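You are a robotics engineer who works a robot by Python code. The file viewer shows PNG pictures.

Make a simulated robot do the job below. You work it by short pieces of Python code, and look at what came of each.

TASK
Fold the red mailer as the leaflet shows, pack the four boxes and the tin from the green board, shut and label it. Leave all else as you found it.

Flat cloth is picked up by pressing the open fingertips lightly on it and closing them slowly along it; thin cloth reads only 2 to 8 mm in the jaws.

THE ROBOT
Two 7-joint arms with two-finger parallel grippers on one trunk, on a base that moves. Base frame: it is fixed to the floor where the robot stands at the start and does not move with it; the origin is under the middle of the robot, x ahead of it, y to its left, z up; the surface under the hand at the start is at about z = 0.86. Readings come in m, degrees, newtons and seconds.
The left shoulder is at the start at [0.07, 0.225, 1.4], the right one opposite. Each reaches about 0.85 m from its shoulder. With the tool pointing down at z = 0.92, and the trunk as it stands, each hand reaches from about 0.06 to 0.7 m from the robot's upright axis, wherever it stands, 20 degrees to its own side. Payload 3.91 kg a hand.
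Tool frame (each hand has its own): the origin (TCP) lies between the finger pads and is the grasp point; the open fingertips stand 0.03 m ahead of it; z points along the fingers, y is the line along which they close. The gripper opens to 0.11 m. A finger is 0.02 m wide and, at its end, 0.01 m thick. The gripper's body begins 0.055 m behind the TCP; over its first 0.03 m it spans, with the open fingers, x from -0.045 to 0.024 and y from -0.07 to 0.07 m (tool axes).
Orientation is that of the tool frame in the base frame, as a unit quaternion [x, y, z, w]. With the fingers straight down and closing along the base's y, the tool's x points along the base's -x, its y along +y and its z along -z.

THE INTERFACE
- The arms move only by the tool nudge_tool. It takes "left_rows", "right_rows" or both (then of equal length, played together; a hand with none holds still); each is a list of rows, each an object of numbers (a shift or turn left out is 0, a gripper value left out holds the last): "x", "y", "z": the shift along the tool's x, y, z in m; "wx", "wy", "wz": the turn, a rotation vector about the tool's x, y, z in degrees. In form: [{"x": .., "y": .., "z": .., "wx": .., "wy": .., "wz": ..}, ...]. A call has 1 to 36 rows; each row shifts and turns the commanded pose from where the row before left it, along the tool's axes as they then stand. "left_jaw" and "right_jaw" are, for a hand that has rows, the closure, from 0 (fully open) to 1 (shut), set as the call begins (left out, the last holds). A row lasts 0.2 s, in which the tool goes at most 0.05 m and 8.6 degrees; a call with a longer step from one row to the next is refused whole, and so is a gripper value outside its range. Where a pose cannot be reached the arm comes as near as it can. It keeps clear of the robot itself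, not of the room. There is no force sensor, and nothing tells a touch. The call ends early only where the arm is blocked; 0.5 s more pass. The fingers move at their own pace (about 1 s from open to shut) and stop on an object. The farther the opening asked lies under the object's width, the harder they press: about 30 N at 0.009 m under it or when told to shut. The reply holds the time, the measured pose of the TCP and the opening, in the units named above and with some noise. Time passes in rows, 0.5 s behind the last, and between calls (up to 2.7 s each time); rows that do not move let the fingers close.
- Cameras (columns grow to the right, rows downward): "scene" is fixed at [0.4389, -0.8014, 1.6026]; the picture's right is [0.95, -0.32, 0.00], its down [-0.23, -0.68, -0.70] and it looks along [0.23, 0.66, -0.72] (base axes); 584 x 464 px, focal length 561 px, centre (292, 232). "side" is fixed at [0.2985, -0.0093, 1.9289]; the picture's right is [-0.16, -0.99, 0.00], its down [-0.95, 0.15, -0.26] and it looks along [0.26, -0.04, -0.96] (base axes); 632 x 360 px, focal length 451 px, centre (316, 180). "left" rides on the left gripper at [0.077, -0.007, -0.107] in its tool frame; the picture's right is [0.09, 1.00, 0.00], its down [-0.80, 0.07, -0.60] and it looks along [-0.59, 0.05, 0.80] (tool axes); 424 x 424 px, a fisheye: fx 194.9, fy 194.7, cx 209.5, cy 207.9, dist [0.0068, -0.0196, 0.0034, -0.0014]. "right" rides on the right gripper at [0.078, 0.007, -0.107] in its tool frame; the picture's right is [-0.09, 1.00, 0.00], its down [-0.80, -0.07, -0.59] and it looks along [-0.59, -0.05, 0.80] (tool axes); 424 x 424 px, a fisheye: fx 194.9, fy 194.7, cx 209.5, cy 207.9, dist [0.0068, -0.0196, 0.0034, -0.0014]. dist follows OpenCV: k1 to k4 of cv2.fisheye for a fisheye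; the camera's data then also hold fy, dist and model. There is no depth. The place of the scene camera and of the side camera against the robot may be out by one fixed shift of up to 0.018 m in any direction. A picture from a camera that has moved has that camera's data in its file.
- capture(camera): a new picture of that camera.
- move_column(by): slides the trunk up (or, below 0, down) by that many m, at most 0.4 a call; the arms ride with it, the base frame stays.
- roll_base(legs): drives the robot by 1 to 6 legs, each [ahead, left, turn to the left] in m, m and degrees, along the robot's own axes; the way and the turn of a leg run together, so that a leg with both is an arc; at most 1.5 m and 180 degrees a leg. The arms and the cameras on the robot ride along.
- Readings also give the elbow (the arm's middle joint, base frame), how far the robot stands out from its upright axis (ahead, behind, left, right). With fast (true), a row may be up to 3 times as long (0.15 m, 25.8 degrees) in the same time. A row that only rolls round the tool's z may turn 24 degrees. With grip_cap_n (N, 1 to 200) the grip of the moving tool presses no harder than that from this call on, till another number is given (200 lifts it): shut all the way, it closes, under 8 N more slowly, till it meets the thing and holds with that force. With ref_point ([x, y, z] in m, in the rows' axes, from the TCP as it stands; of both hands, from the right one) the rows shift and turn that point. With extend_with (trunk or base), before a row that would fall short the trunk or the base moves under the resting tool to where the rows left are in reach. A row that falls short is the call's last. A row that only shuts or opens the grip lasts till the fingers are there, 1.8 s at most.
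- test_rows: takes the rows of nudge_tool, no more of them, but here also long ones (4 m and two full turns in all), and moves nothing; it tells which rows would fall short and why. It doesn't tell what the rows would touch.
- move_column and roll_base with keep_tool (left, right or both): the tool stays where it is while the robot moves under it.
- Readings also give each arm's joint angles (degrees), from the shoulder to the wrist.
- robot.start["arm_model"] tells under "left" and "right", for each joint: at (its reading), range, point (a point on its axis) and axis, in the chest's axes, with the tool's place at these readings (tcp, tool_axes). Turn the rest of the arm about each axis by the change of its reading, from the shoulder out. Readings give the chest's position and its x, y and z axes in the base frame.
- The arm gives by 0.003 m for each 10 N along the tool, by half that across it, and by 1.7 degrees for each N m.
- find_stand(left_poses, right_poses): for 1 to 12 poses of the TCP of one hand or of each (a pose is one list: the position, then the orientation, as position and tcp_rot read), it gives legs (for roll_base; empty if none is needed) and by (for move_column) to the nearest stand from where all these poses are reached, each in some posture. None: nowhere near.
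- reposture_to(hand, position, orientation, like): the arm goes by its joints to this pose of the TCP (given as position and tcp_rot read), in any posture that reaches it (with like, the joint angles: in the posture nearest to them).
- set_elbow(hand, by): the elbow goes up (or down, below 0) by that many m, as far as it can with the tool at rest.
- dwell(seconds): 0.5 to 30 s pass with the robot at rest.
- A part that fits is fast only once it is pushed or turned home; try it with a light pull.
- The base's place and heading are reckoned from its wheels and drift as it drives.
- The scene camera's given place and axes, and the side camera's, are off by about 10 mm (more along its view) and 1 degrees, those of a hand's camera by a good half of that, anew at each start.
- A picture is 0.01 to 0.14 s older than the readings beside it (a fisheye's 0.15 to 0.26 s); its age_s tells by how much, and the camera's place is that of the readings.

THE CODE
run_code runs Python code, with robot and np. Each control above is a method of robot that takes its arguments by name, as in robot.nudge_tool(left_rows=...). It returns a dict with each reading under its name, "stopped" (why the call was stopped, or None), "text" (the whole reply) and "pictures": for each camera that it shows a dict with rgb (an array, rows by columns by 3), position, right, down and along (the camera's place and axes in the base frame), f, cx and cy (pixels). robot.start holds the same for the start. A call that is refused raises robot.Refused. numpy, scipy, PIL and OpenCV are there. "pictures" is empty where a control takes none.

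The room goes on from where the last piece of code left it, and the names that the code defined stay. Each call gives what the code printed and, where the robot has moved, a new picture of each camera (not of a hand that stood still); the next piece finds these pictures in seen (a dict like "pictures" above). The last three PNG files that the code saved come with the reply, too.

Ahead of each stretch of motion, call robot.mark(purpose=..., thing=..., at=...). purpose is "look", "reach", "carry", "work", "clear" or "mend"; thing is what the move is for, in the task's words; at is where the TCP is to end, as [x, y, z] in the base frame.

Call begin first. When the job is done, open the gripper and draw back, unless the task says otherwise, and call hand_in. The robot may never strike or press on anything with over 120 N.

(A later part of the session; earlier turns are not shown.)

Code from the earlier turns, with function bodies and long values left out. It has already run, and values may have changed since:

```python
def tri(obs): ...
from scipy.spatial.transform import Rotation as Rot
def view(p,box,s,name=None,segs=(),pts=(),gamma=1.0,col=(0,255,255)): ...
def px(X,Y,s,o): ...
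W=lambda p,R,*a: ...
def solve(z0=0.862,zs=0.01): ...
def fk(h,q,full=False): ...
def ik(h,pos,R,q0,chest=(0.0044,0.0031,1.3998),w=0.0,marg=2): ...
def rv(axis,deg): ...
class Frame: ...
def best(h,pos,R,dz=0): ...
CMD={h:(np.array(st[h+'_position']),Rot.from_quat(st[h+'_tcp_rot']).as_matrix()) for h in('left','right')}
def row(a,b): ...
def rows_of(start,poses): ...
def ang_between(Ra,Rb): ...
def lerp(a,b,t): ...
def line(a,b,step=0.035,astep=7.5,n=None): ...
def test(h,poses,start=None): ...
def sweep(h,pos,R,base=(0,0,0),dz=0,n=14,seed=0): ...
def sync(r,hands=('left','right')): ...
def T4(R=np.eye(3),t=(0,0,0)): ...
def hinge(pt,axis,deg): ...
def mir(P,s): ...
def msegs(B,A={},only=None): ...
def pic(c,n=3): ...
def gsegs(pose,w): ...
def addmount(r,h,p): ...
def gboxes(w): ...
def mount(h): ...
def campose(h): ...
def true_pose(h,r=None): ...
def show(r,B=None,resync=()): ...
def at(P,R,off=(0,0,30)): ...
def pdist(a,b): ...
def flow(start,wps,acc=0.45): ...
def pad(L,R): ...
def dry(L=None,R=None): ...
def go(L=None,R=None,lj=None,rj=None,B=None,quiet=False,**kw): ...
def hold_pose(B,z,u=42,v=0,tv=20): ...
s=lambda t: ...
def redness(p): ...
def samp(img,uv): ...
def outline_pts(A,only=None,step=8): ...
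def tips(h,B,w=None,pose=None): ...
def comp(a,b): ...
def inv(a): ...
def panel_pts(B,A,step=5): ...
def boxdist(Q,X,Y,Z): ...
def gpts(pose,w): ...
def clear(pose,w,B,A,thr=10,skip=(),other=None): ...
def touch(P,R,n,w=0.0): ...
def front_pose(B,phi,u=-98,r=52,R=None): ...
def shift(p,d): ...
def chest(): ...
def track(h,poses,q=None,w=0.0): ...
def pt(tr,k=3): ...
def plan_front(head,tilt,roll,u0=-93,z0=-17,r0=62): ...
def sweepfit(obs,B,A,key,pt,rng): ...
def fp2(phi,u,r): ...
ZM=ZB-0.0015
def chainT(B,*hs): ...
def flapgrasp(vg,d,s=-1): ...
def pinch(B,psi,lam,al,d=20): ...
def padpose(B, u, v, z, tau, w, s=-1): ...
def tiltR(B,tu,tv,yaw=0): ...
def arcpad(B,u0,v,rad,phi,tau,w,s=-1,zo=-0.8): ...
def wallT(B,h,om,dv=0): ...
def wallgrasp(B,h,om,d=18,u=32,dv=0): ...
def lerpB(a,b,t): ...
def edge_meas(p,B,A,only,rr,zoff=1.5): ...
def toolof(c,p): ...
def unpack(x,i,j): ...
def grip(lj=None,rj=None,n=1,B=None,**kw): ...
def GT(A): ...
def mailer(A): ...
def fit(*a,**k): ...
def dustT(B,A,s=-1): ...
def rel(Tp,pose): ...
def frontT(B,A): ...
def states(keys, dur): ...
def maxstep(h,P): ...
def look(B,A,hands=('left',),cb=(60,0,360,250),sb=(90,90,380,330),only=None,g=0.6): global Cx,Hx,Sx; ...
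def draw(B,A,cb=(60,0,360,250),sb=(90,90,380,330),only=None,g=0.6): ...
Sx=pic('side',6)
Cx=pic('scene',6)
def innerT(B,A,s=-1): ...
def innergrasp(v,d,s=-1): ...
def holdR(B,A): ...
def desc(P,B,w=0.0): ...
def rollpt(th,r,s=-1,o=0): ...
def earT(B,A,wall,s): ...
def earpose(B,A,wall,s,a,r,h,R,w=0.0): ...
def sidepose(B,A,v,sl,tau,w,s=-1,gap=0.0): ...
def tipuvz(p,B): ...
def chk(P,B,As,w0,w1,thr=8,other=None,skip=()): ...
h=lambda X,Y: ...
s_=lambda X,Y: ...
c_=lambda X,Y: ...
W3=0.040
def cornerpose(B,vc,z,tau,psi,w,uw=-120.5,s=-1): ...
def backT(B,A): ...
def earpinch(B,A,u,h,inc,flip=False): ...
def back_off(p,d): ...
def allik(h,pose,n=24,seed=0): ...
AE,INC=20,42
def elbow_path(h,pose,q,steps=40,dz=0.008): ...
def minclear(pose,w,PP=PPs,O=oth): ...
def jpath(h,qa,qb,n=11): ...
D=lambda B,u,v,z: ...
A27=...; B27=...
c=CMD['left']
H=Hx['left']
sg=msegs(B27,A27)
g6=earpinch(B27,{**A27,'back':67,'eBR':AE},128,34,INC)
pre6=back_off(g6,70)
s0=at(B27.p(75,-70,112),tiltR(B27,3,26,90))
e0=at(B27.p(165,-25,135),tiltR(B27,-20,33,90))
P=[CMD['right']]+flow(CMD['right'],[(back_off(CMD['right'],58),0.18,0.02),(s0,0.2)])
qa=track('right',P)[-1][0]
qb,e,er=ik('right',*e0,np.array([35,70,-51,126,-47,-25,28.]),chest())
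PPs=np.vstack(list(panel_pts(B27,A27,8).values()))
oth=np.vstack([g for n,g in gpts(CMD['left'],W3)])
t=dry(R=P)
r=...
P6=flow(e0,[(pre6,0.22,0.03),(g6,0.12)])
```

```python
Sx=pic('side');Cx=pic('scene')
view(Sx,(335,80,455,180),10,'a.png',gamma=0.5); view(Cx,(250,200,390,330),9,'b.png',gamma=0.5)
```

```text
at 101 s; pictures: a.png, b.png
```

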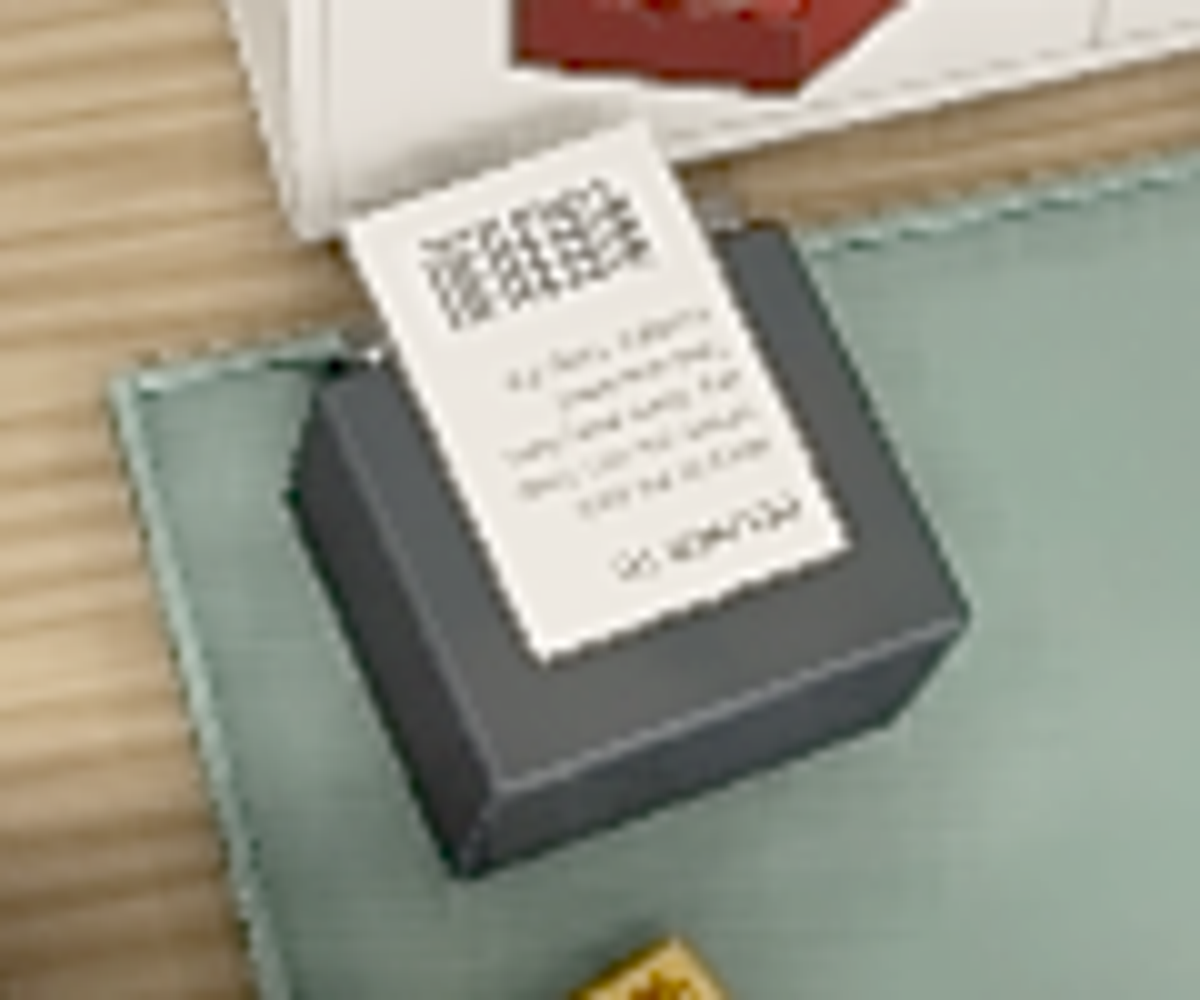

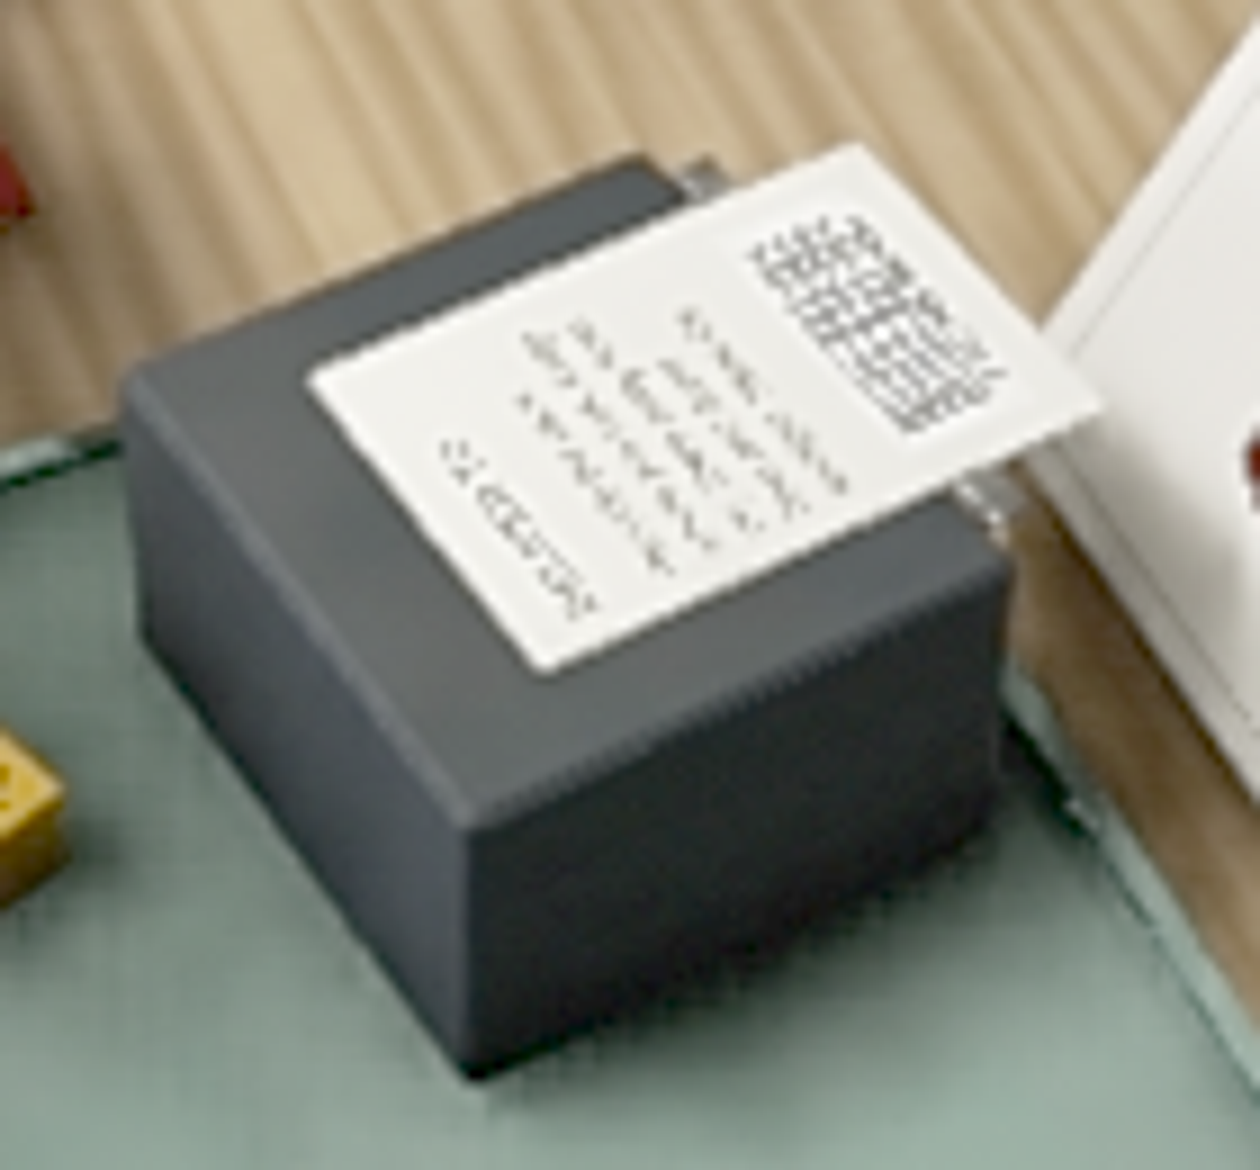

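```python
s_=lambda X,Y:(Sx,)+px(X,Y,10,(335,80)); c_=lambda X,Y:(Cx,)+px(X,Y,9,(250,200))
BLK=[];LAB=[]
for n,o,L_ in [('blk NL',[s_(495,793),c_(120,385)],BLK),('blk NR',[s_(972,612),c_(470,830)],BLK),('blk FR',[s_(780,218),c_(1020,570)],BLK),('blk FL',[s_(318,392),c_(642,148)],BLK),
            ('lab NL',[s_(542,664),c_(303,375)],LAB),('lab NR',[s_(853,545),c_(542,680)],LAB),('lab FR',[s_(643,117),c_(1108,408)],LAB),('lab FL',[s_(340,226),c_(858,138)],LAB)]:
    X,e=tri(o); L_.append(X); print(n,np.round(X,4),np.round(B27.inv(X)),e)
BLK=np.array(BLK);LAB=np.array(LAB)
def prism(top,z0,step=0.008):
    pts=[]
    for a in np.linspace(0,1,16):
        for b in np.linspace(0,1,16):
            p=(top[0]*(1-a)+top[1]*a)*(1-b)+(top[3]*(1-a)+top[2]*a)*b; pts.append(p)
            if a in(0,1) or b in(0,1):
                for z in np.arange(z0,p[2],step): pts.append([p[0],p[1],z])
    return np.array(pts)
OBS=np.vstack([prism(BLK,0.86),prism(LAB,1.0)])
def obsclear(pose,w,O=None):
    Q=((OBS if O is None else O)-pose[0])@pose[1]*1000
    return min((round(boxdist(Q,X,Y,Z).min()),n) for n,X,Y,Z in gboxes(w))
P7=[earpinch(B27,{**A27,'back':b,'eBR':AE},128,34,INC) for b in np.linspace(67,88,6)[1:]]
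print([obsclear(p,0.07) for p in P6+P7])
print([clear(p,0.07,B27,A27,25).get('cam/table') for p in P6+P7])
```

```text
blk NL [ 0.5827 -0.2106  0.9391] [376.  38.  78.] [array([0.1, 0.3]), array([ 0.4, -0.2])]
blk NR [ 0.6061 -0.3257  0.9431] [494.  46.  82.] [array([0.1, 0.3]), array([ 0.5, -0.2])]
blk FR [ 0.71   -0.3044  0.9424] [487. 152.  81.] [array([-0. , -0.2]), array([-0.2,  0.1])]
blk FL [ 0.6858 -0.1896  0.9423] [370. 143.  81.] [array([-0.1, -0.6]), array([-0.7,  0.4])]
lab NL [ 0.6101 -0.2258  0.9463] [395.  63.  85.] [array([-0. , -0.2]), array([-0.3,  0.2])]
lab NR [ 0.6264 -0.3021  0.945 ] [473.  69.  84.] [array([0. , 0.1]), array([ 0.1, -0. ])]
lab FR [ 0.7387 -0.2776  0.9449] [464. 184.  84.] [array([0. , 0.1]), array([ 0.1, -0.1])]
lab FL [ 0.7236 -0.2021  0.9448] [387. 179.  84.] [array([-0. , -0.1]), array([-0.2,  0.1])]
[(173, 'cam'), (155, 'cam'), (132, 'cam'), (111, 'cam'), (91, 'cam'), (73, 'cam'), (58, 'cam'), (46, 'cam'), (43, 'cam'), (48, 'cam'), (57, 'cam'), (57, 'cam'), (57, 'cam'), (58, 'cam'), (58, 'cam'), (59, 'cam')]
[None, None, None, None, None, None, None, None, None, None, None, None, None, None, None, None]
at 101 s; pictures: none, as the robot has not moved
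```

```python
r=go(R=P6,rj=1-0.07/0.11,B=B27)
look(B27,A27,hands=('left','right'),cb=(100,40,340,260),sb=(150,130,380,300),g=0.5)
```

```text
left pos [0.3943 0.2616 0.9545] ('box', [-117.0, -84.4, 93.5]) err [ 0.3 -0.1  2.7] rot [ 0.1 -0.5 -0.1] w 0.0412 q [39.5, 70.5, -84.5, 134.5, -14.1, -38.6, 160.3]
right pos [0.5977 0.0213 0.9154] ('box', [148.7, 84.5, 54.4]) err [ 0.6 -1.3 -0.1] rot [ 0.1 -0.  -0.1] w 0.0697 q [64.9, 26.9, -78.4, 44.5, -70.9, 29.1, 34.9]
t 104.3 chest [0.0351, 0.1513, 1.3229] base [0.0292, 0.1534, -0.1]
at 104 s; pictures: scene, right, side, a.png, b.png, c.png
```

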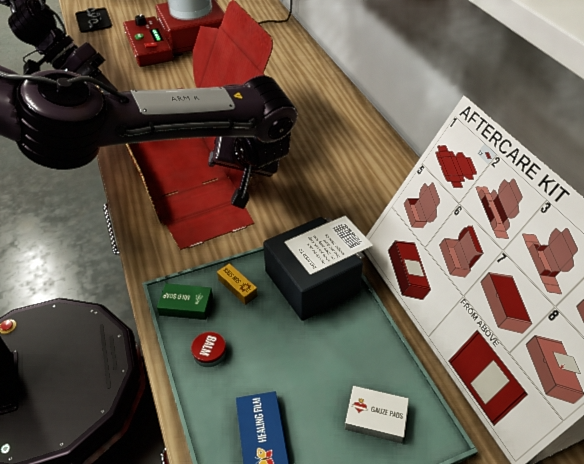

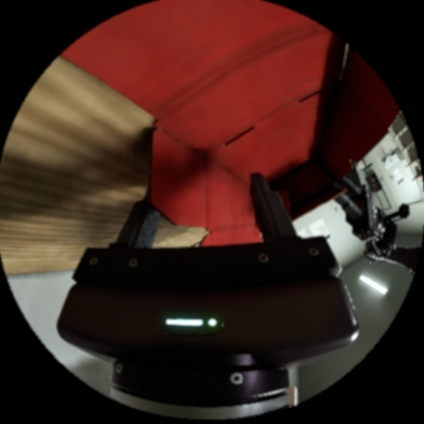

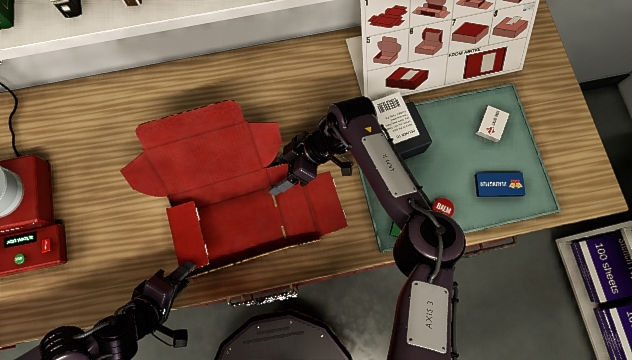

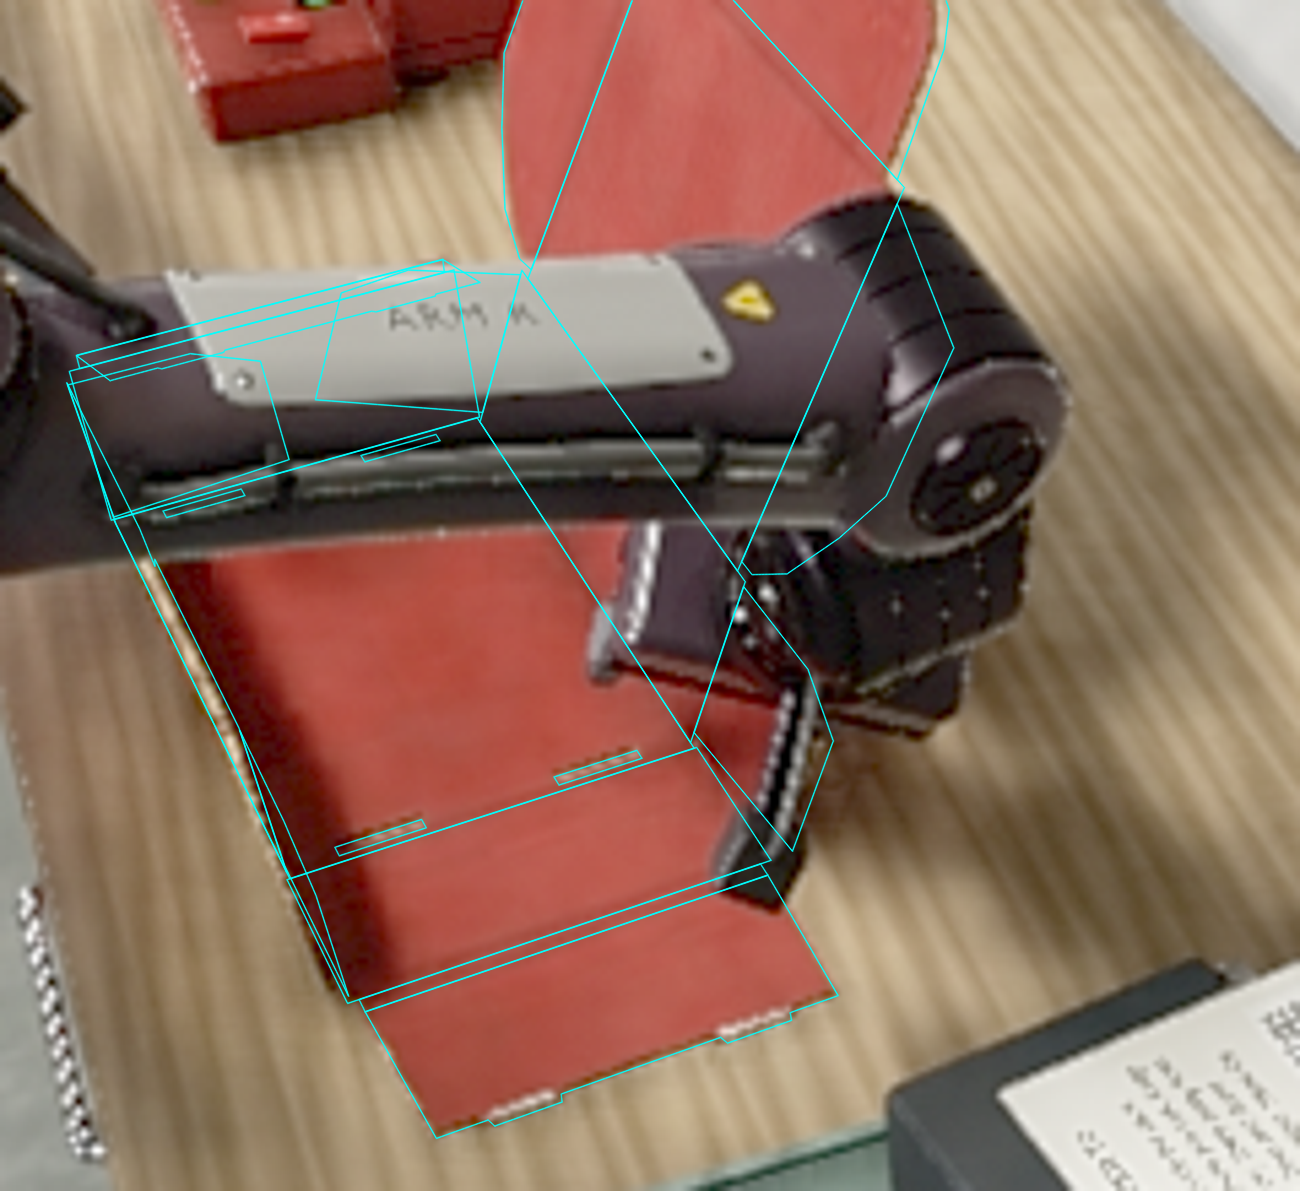

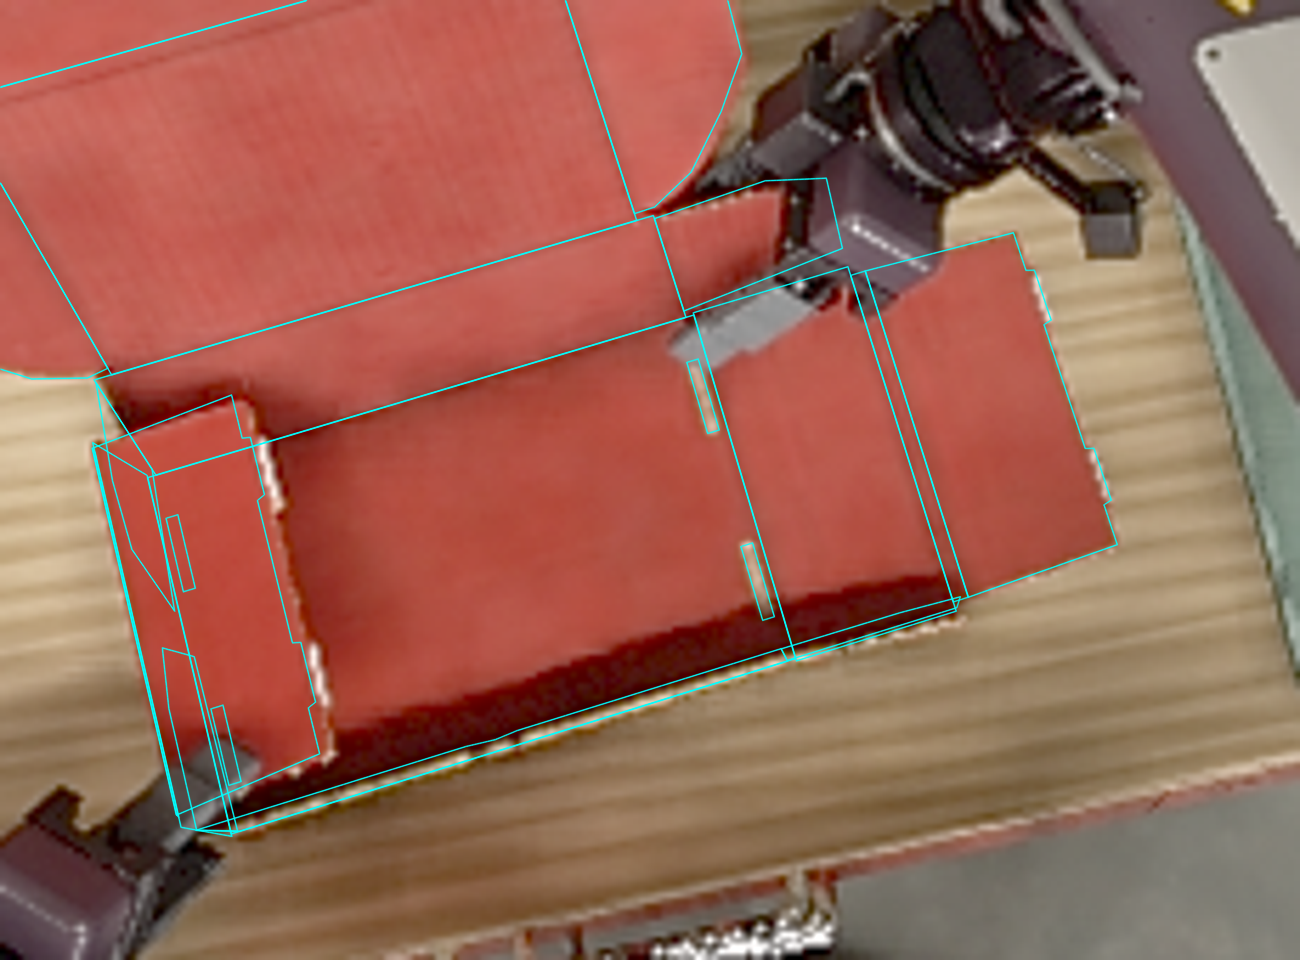

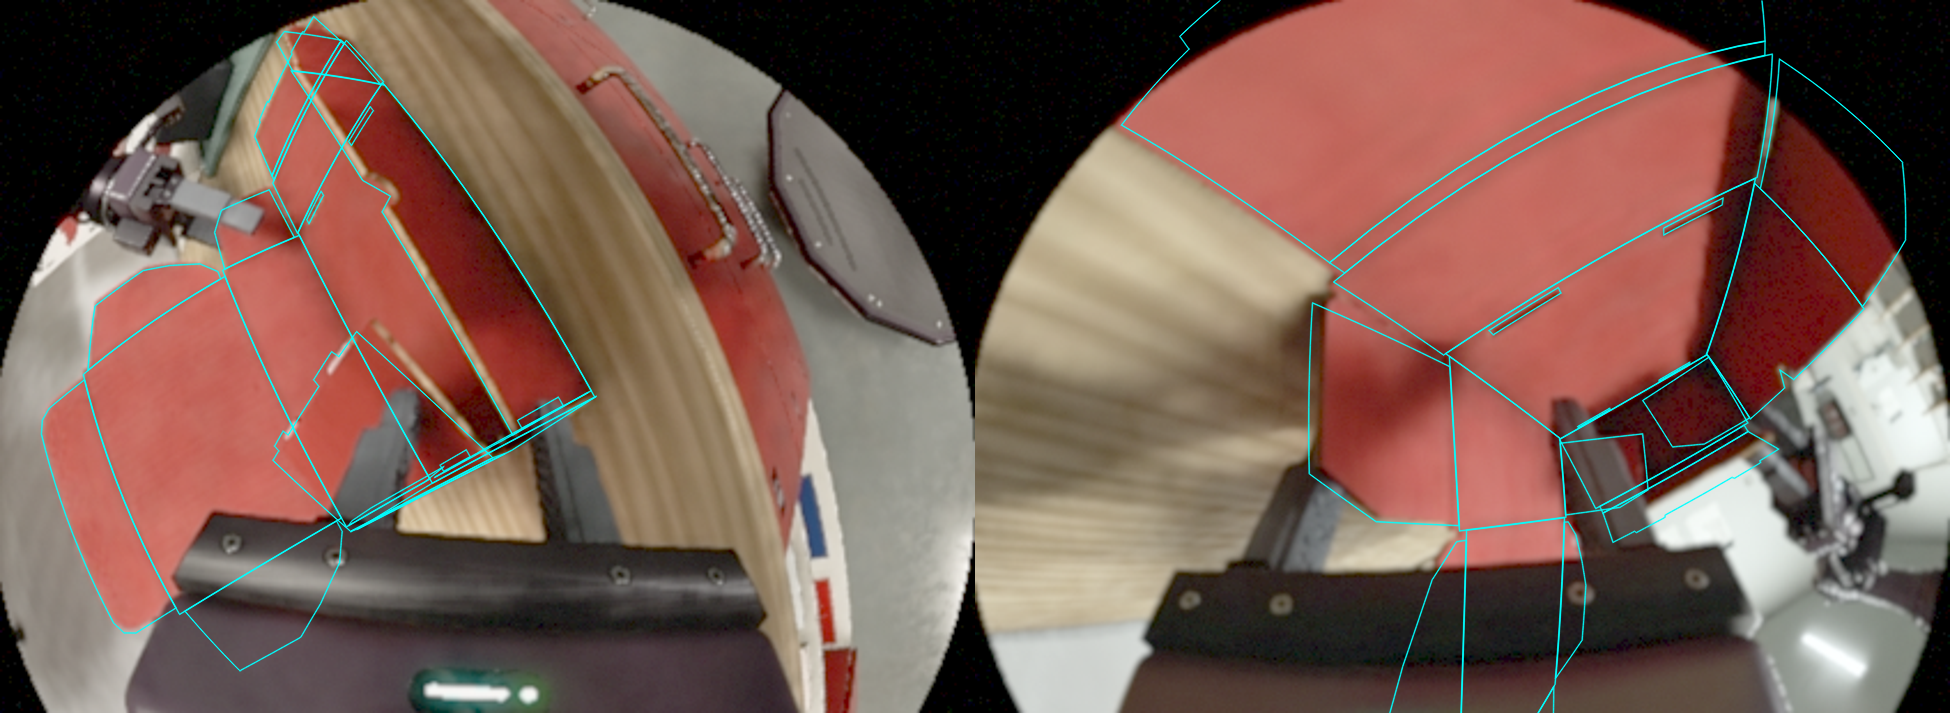

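```python
def turned(B,deg,u,v):
    c=B.p(u,v,0); o=c+rv([0,0,1],deg)@(B.o-c); return Frame(o[0],o[1],B.ang+deg,ZM)
B28=turned(B27,-7,-117.5,-78)
ST=states([(0,B27,{'back':67,'eBR':AE}),(1,B28,{'back':88,'eBR':AE})],1.6)
P7=[earpinch(turned(B27,b.ang-B27.ang,-117.5,-78),a,128,34,INC) for b,a in ST]
c=CMD['left']; Lp=[shift(c,[0,0,z]) for z in (2.5,3.5,3.5,3.5,3,2.5,2,2)]
print(dry(L=Lp,R=P7)); print([obsclear(p,0.003) for p in P7[::3]], clear(P7[-1],0.003,B28,{**A27,'back':88,'eBR':AE},12))
robot.mark(purpose='work',thing='back wall of the red mailer (bring it upright)',at=[float(x) for x in P7[-1][0]])
r=grip(rj=1,B=B27)
r=go(L=Lp,R=P7,B=B28)
A28={**A27,'back':88,'eBR':AE,'front':86,'eBL':90}
look(B28,A28,hands=('left','right'),cb=(100,40,340,260),sb=(150,130,380,300),g=0.5)
```

```text
every row is in reach
[(56, 'cam'), (57, 'cam'), (75, 'wrist2')] {'tip/back': 7.0, 'tip/eBR': 1.5, 'fing/eBR': 1.5}
left pos [0.3939 0.2616 0.9539] ('box', [-117.0, -84.7, 92.9]) err [ 0.3 -0.5  2. ] rot [-0.  -0.4 -0.1] w 0.0409 q [39.4, 70.5, -84.6, 134.5, -14.2, -38.7, 160.3]
right pos [0.5981 0.0203 0.9153] ('box', [149.8, 84.8, 54.3]) err [ 1.7 -1.  -0.3] rot [ 0.   0.  -0.1] w 0.0022 q [65.0, 27.0, -78.4, 44.3, -71.1, 29.2, 34.9]
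t 105.5 chest [0.0355, 0.1509, 1.3228] base [0.0292, 0.1534, -0.1]
left pos [0.3932 0.2599 0.9553] ('box', [-114.5, -85.3, 94.3]) err [ 2.  -1.2  1.4] rot [-0.2 -0.1  0.1] w 0.0404 q [39.7, 70.2, -84.3, 134.5, -15.2, -39.1, 161.0]
right pos [ 0.548  -0.0015  0.9154] ('box', [149.0, 65.8, 54.4]) err [ 0.9  0.1 -0.1] rot [0.1 0.  0.2] w 0.0021 q [41.8, 53.0, -63.0, 87.8, -44.2, 11.3, 39.8]
t 107.6 chest [0.0349, 0.1508, 1.3228] base [0.0292, 0.1534, -0.1]
at 108 s; pictures: scene, right, side, a.png, b.png, c.png
```

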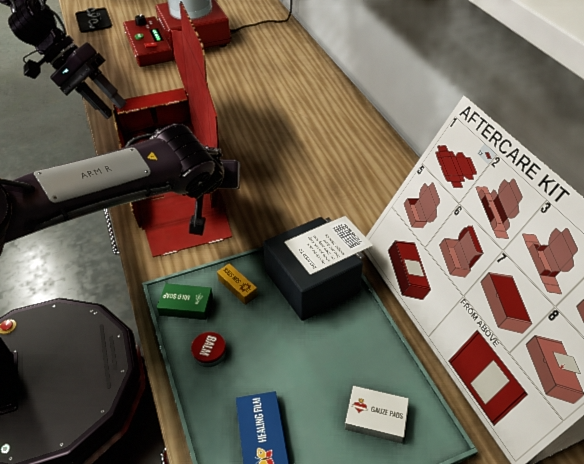

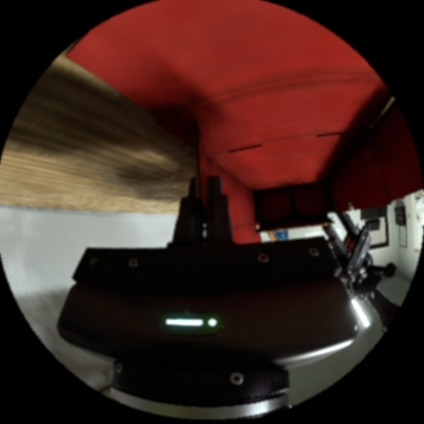

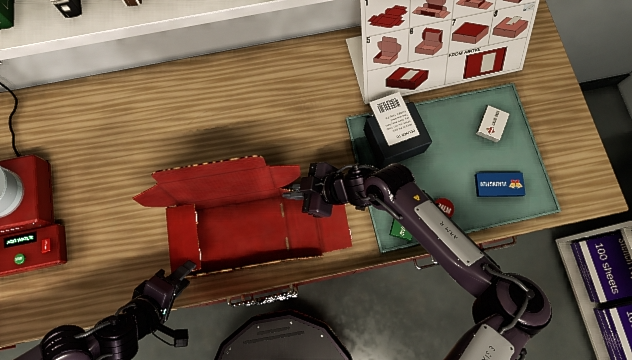

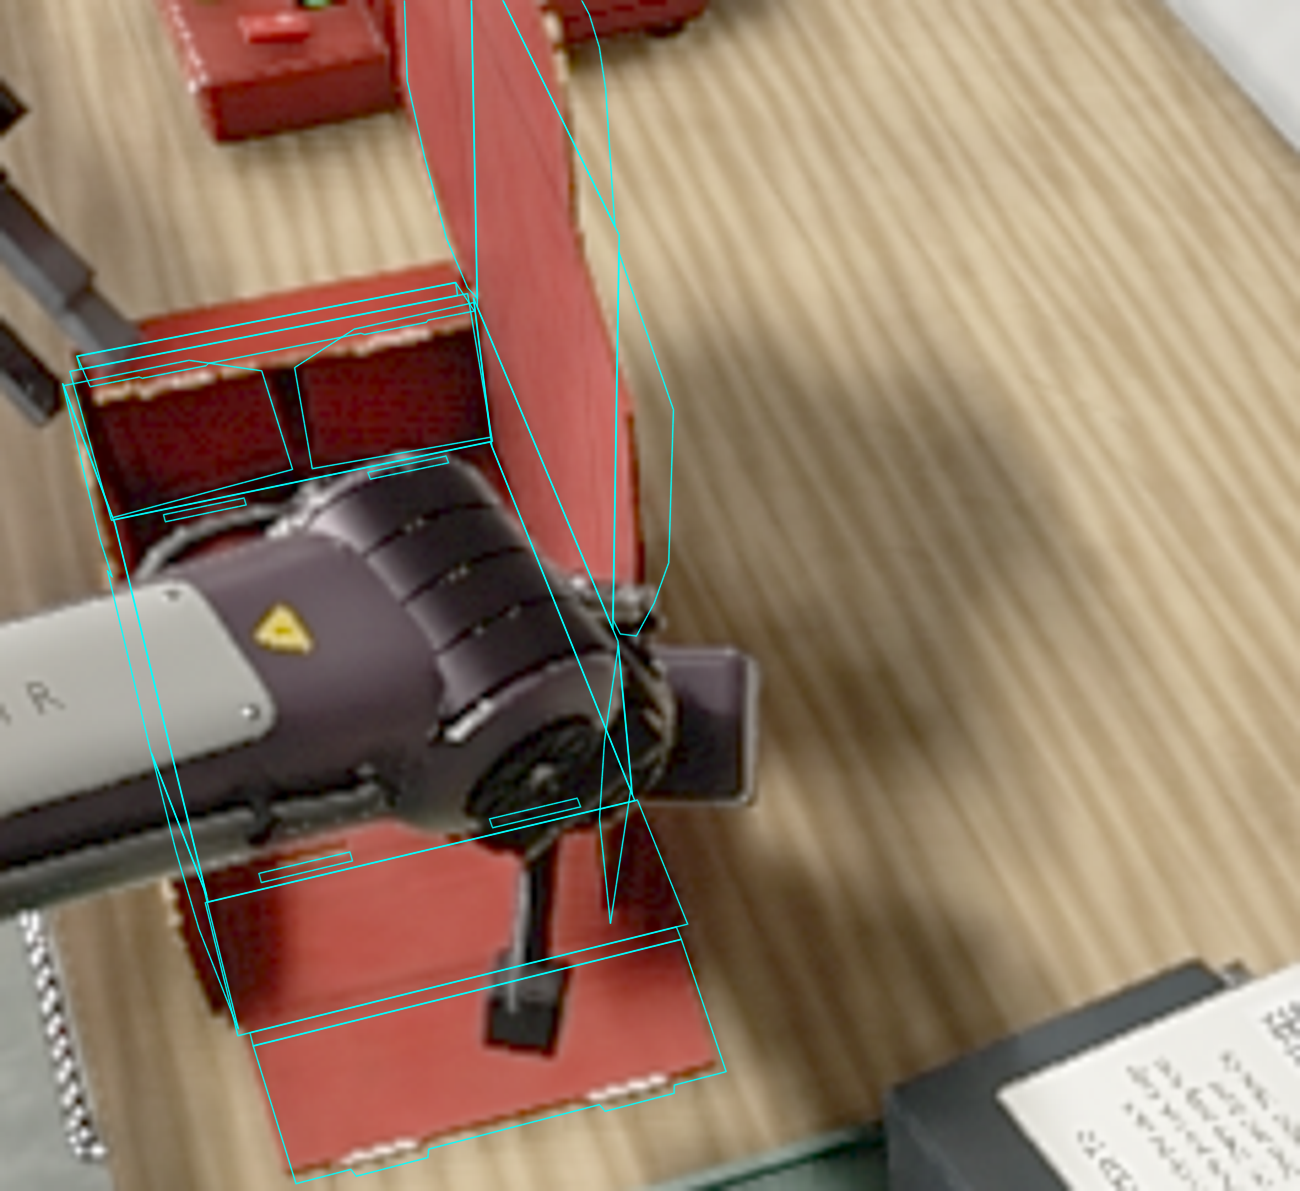

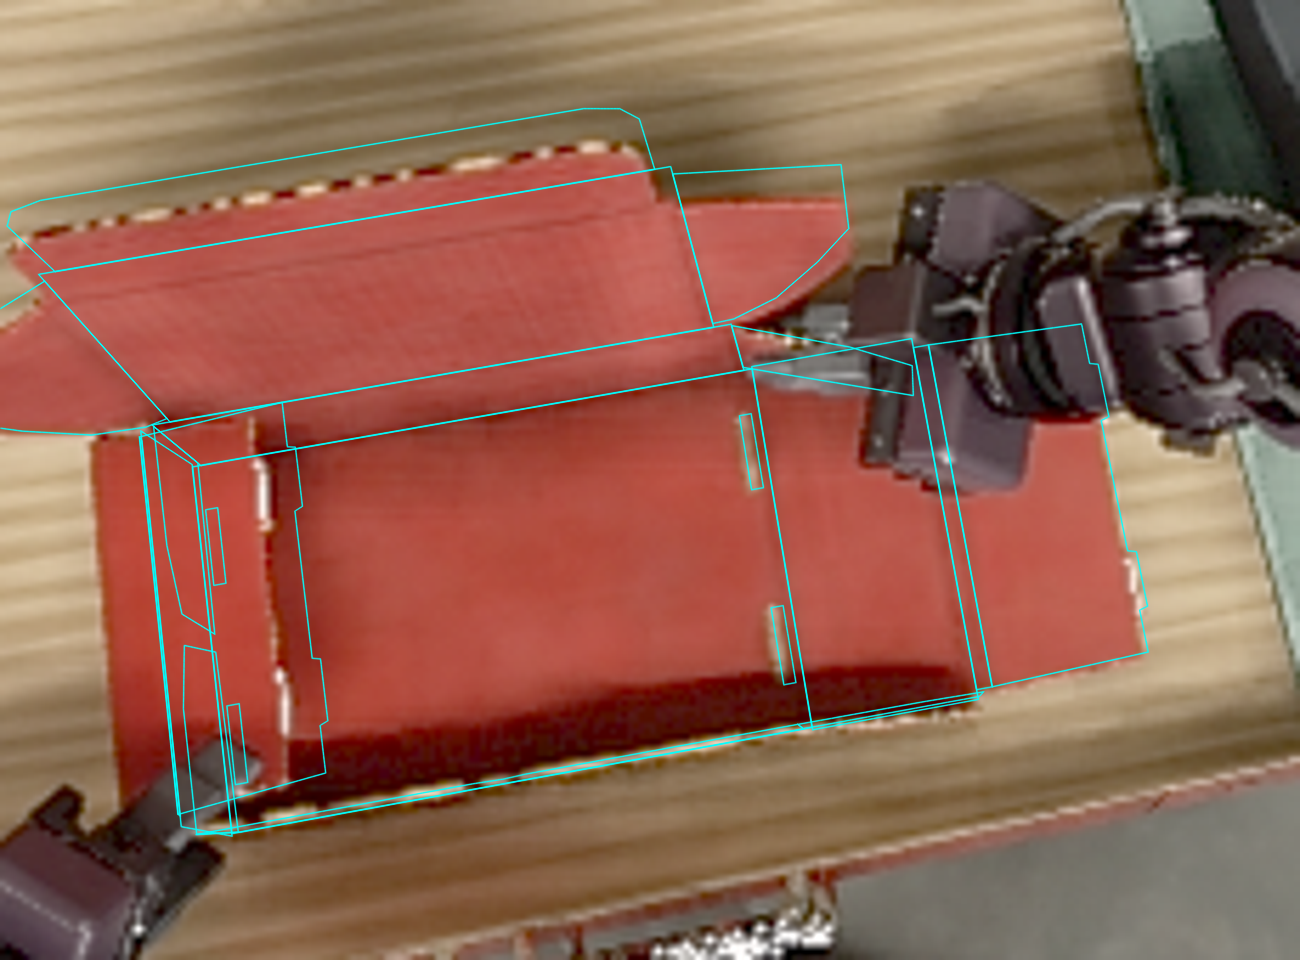

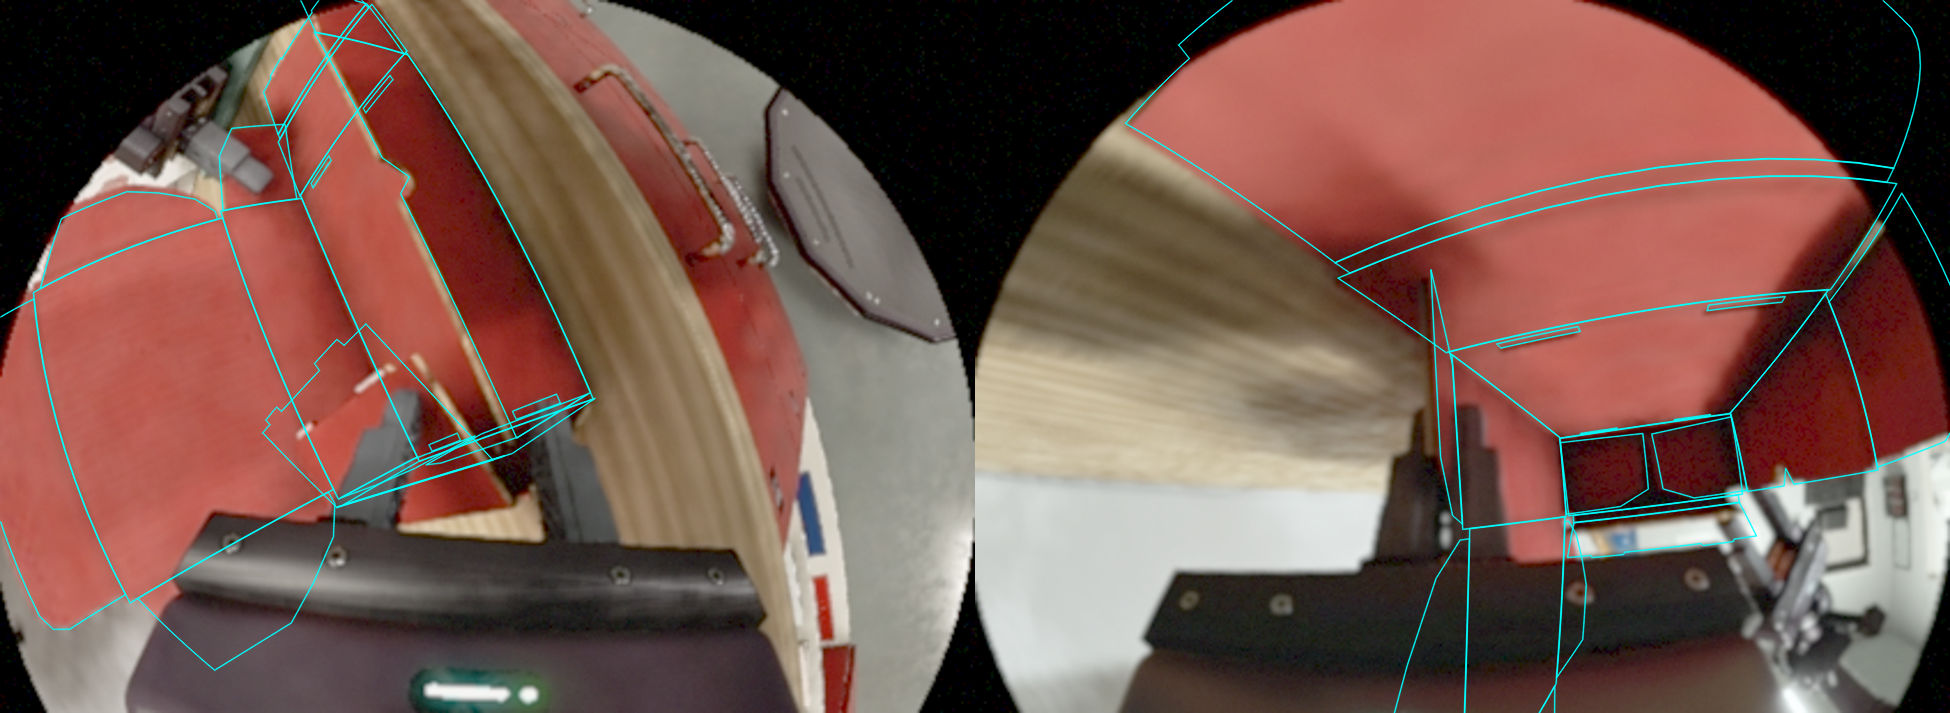

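```python
B29,A29=fit([Sx,Cx],B28,{**A28,'lid':0,'oL':73,'iL':80},free=['lid','dL','dR','tuck','oL','iL'],only=['base','lid','tuck','dL','dR','oR','rR','iR','iL'])
H=Hx['left']; sc=1300/230
s_=lambda X,Y:(Sx,)+px(X,Y,sc,(150,130)); c_=lambda X,Y:(Cx,)+px(X,Y,1300/240,(100,40))
sg=msegs(B29,A29)
view(H,(150,120,290,250),9,'a.png',sg,gamma=0.45); view(Cx,(90,70,210,150),11,'b.png',sg,gamma=0.45); view(Sx,(150,190,240,290),12,'c.png',sg,gamma=0.45)
print(tips('left',B29).round(1)); print(mailer(A29)['iL'][[0,1]].round(1))
```

```text
fit [4.8153e+02 1.4881e+02 1.0000e-02] {'lid': np.float64(-1.3), 'dL': np.float64(16.2), 'dR': np.float64(-0.5), 'tuck': np.float64(3.9), 'oL': np.float64(74.6), 'iL': np.float64(84.2)} n [160, 155] med 0.58
[[ -92.6  -49.7   89.9]
 [ -77.   -62.3   90. ]
 [ -96.9  -55.    84.2]
 [ -81.4  -67.6   84.2]
 [-116.4  -79.1   58.2]
 [-100.9  -91.8   58.3]
 [-120.7  -84.5   52.5]
 [-105.2  -97.1   52.5]]
[[-136.8  -73.    72.5]
 [ -72.5  -70.5   85.3]]
at 108 s; pictures: a.png, b.png, c.png
```

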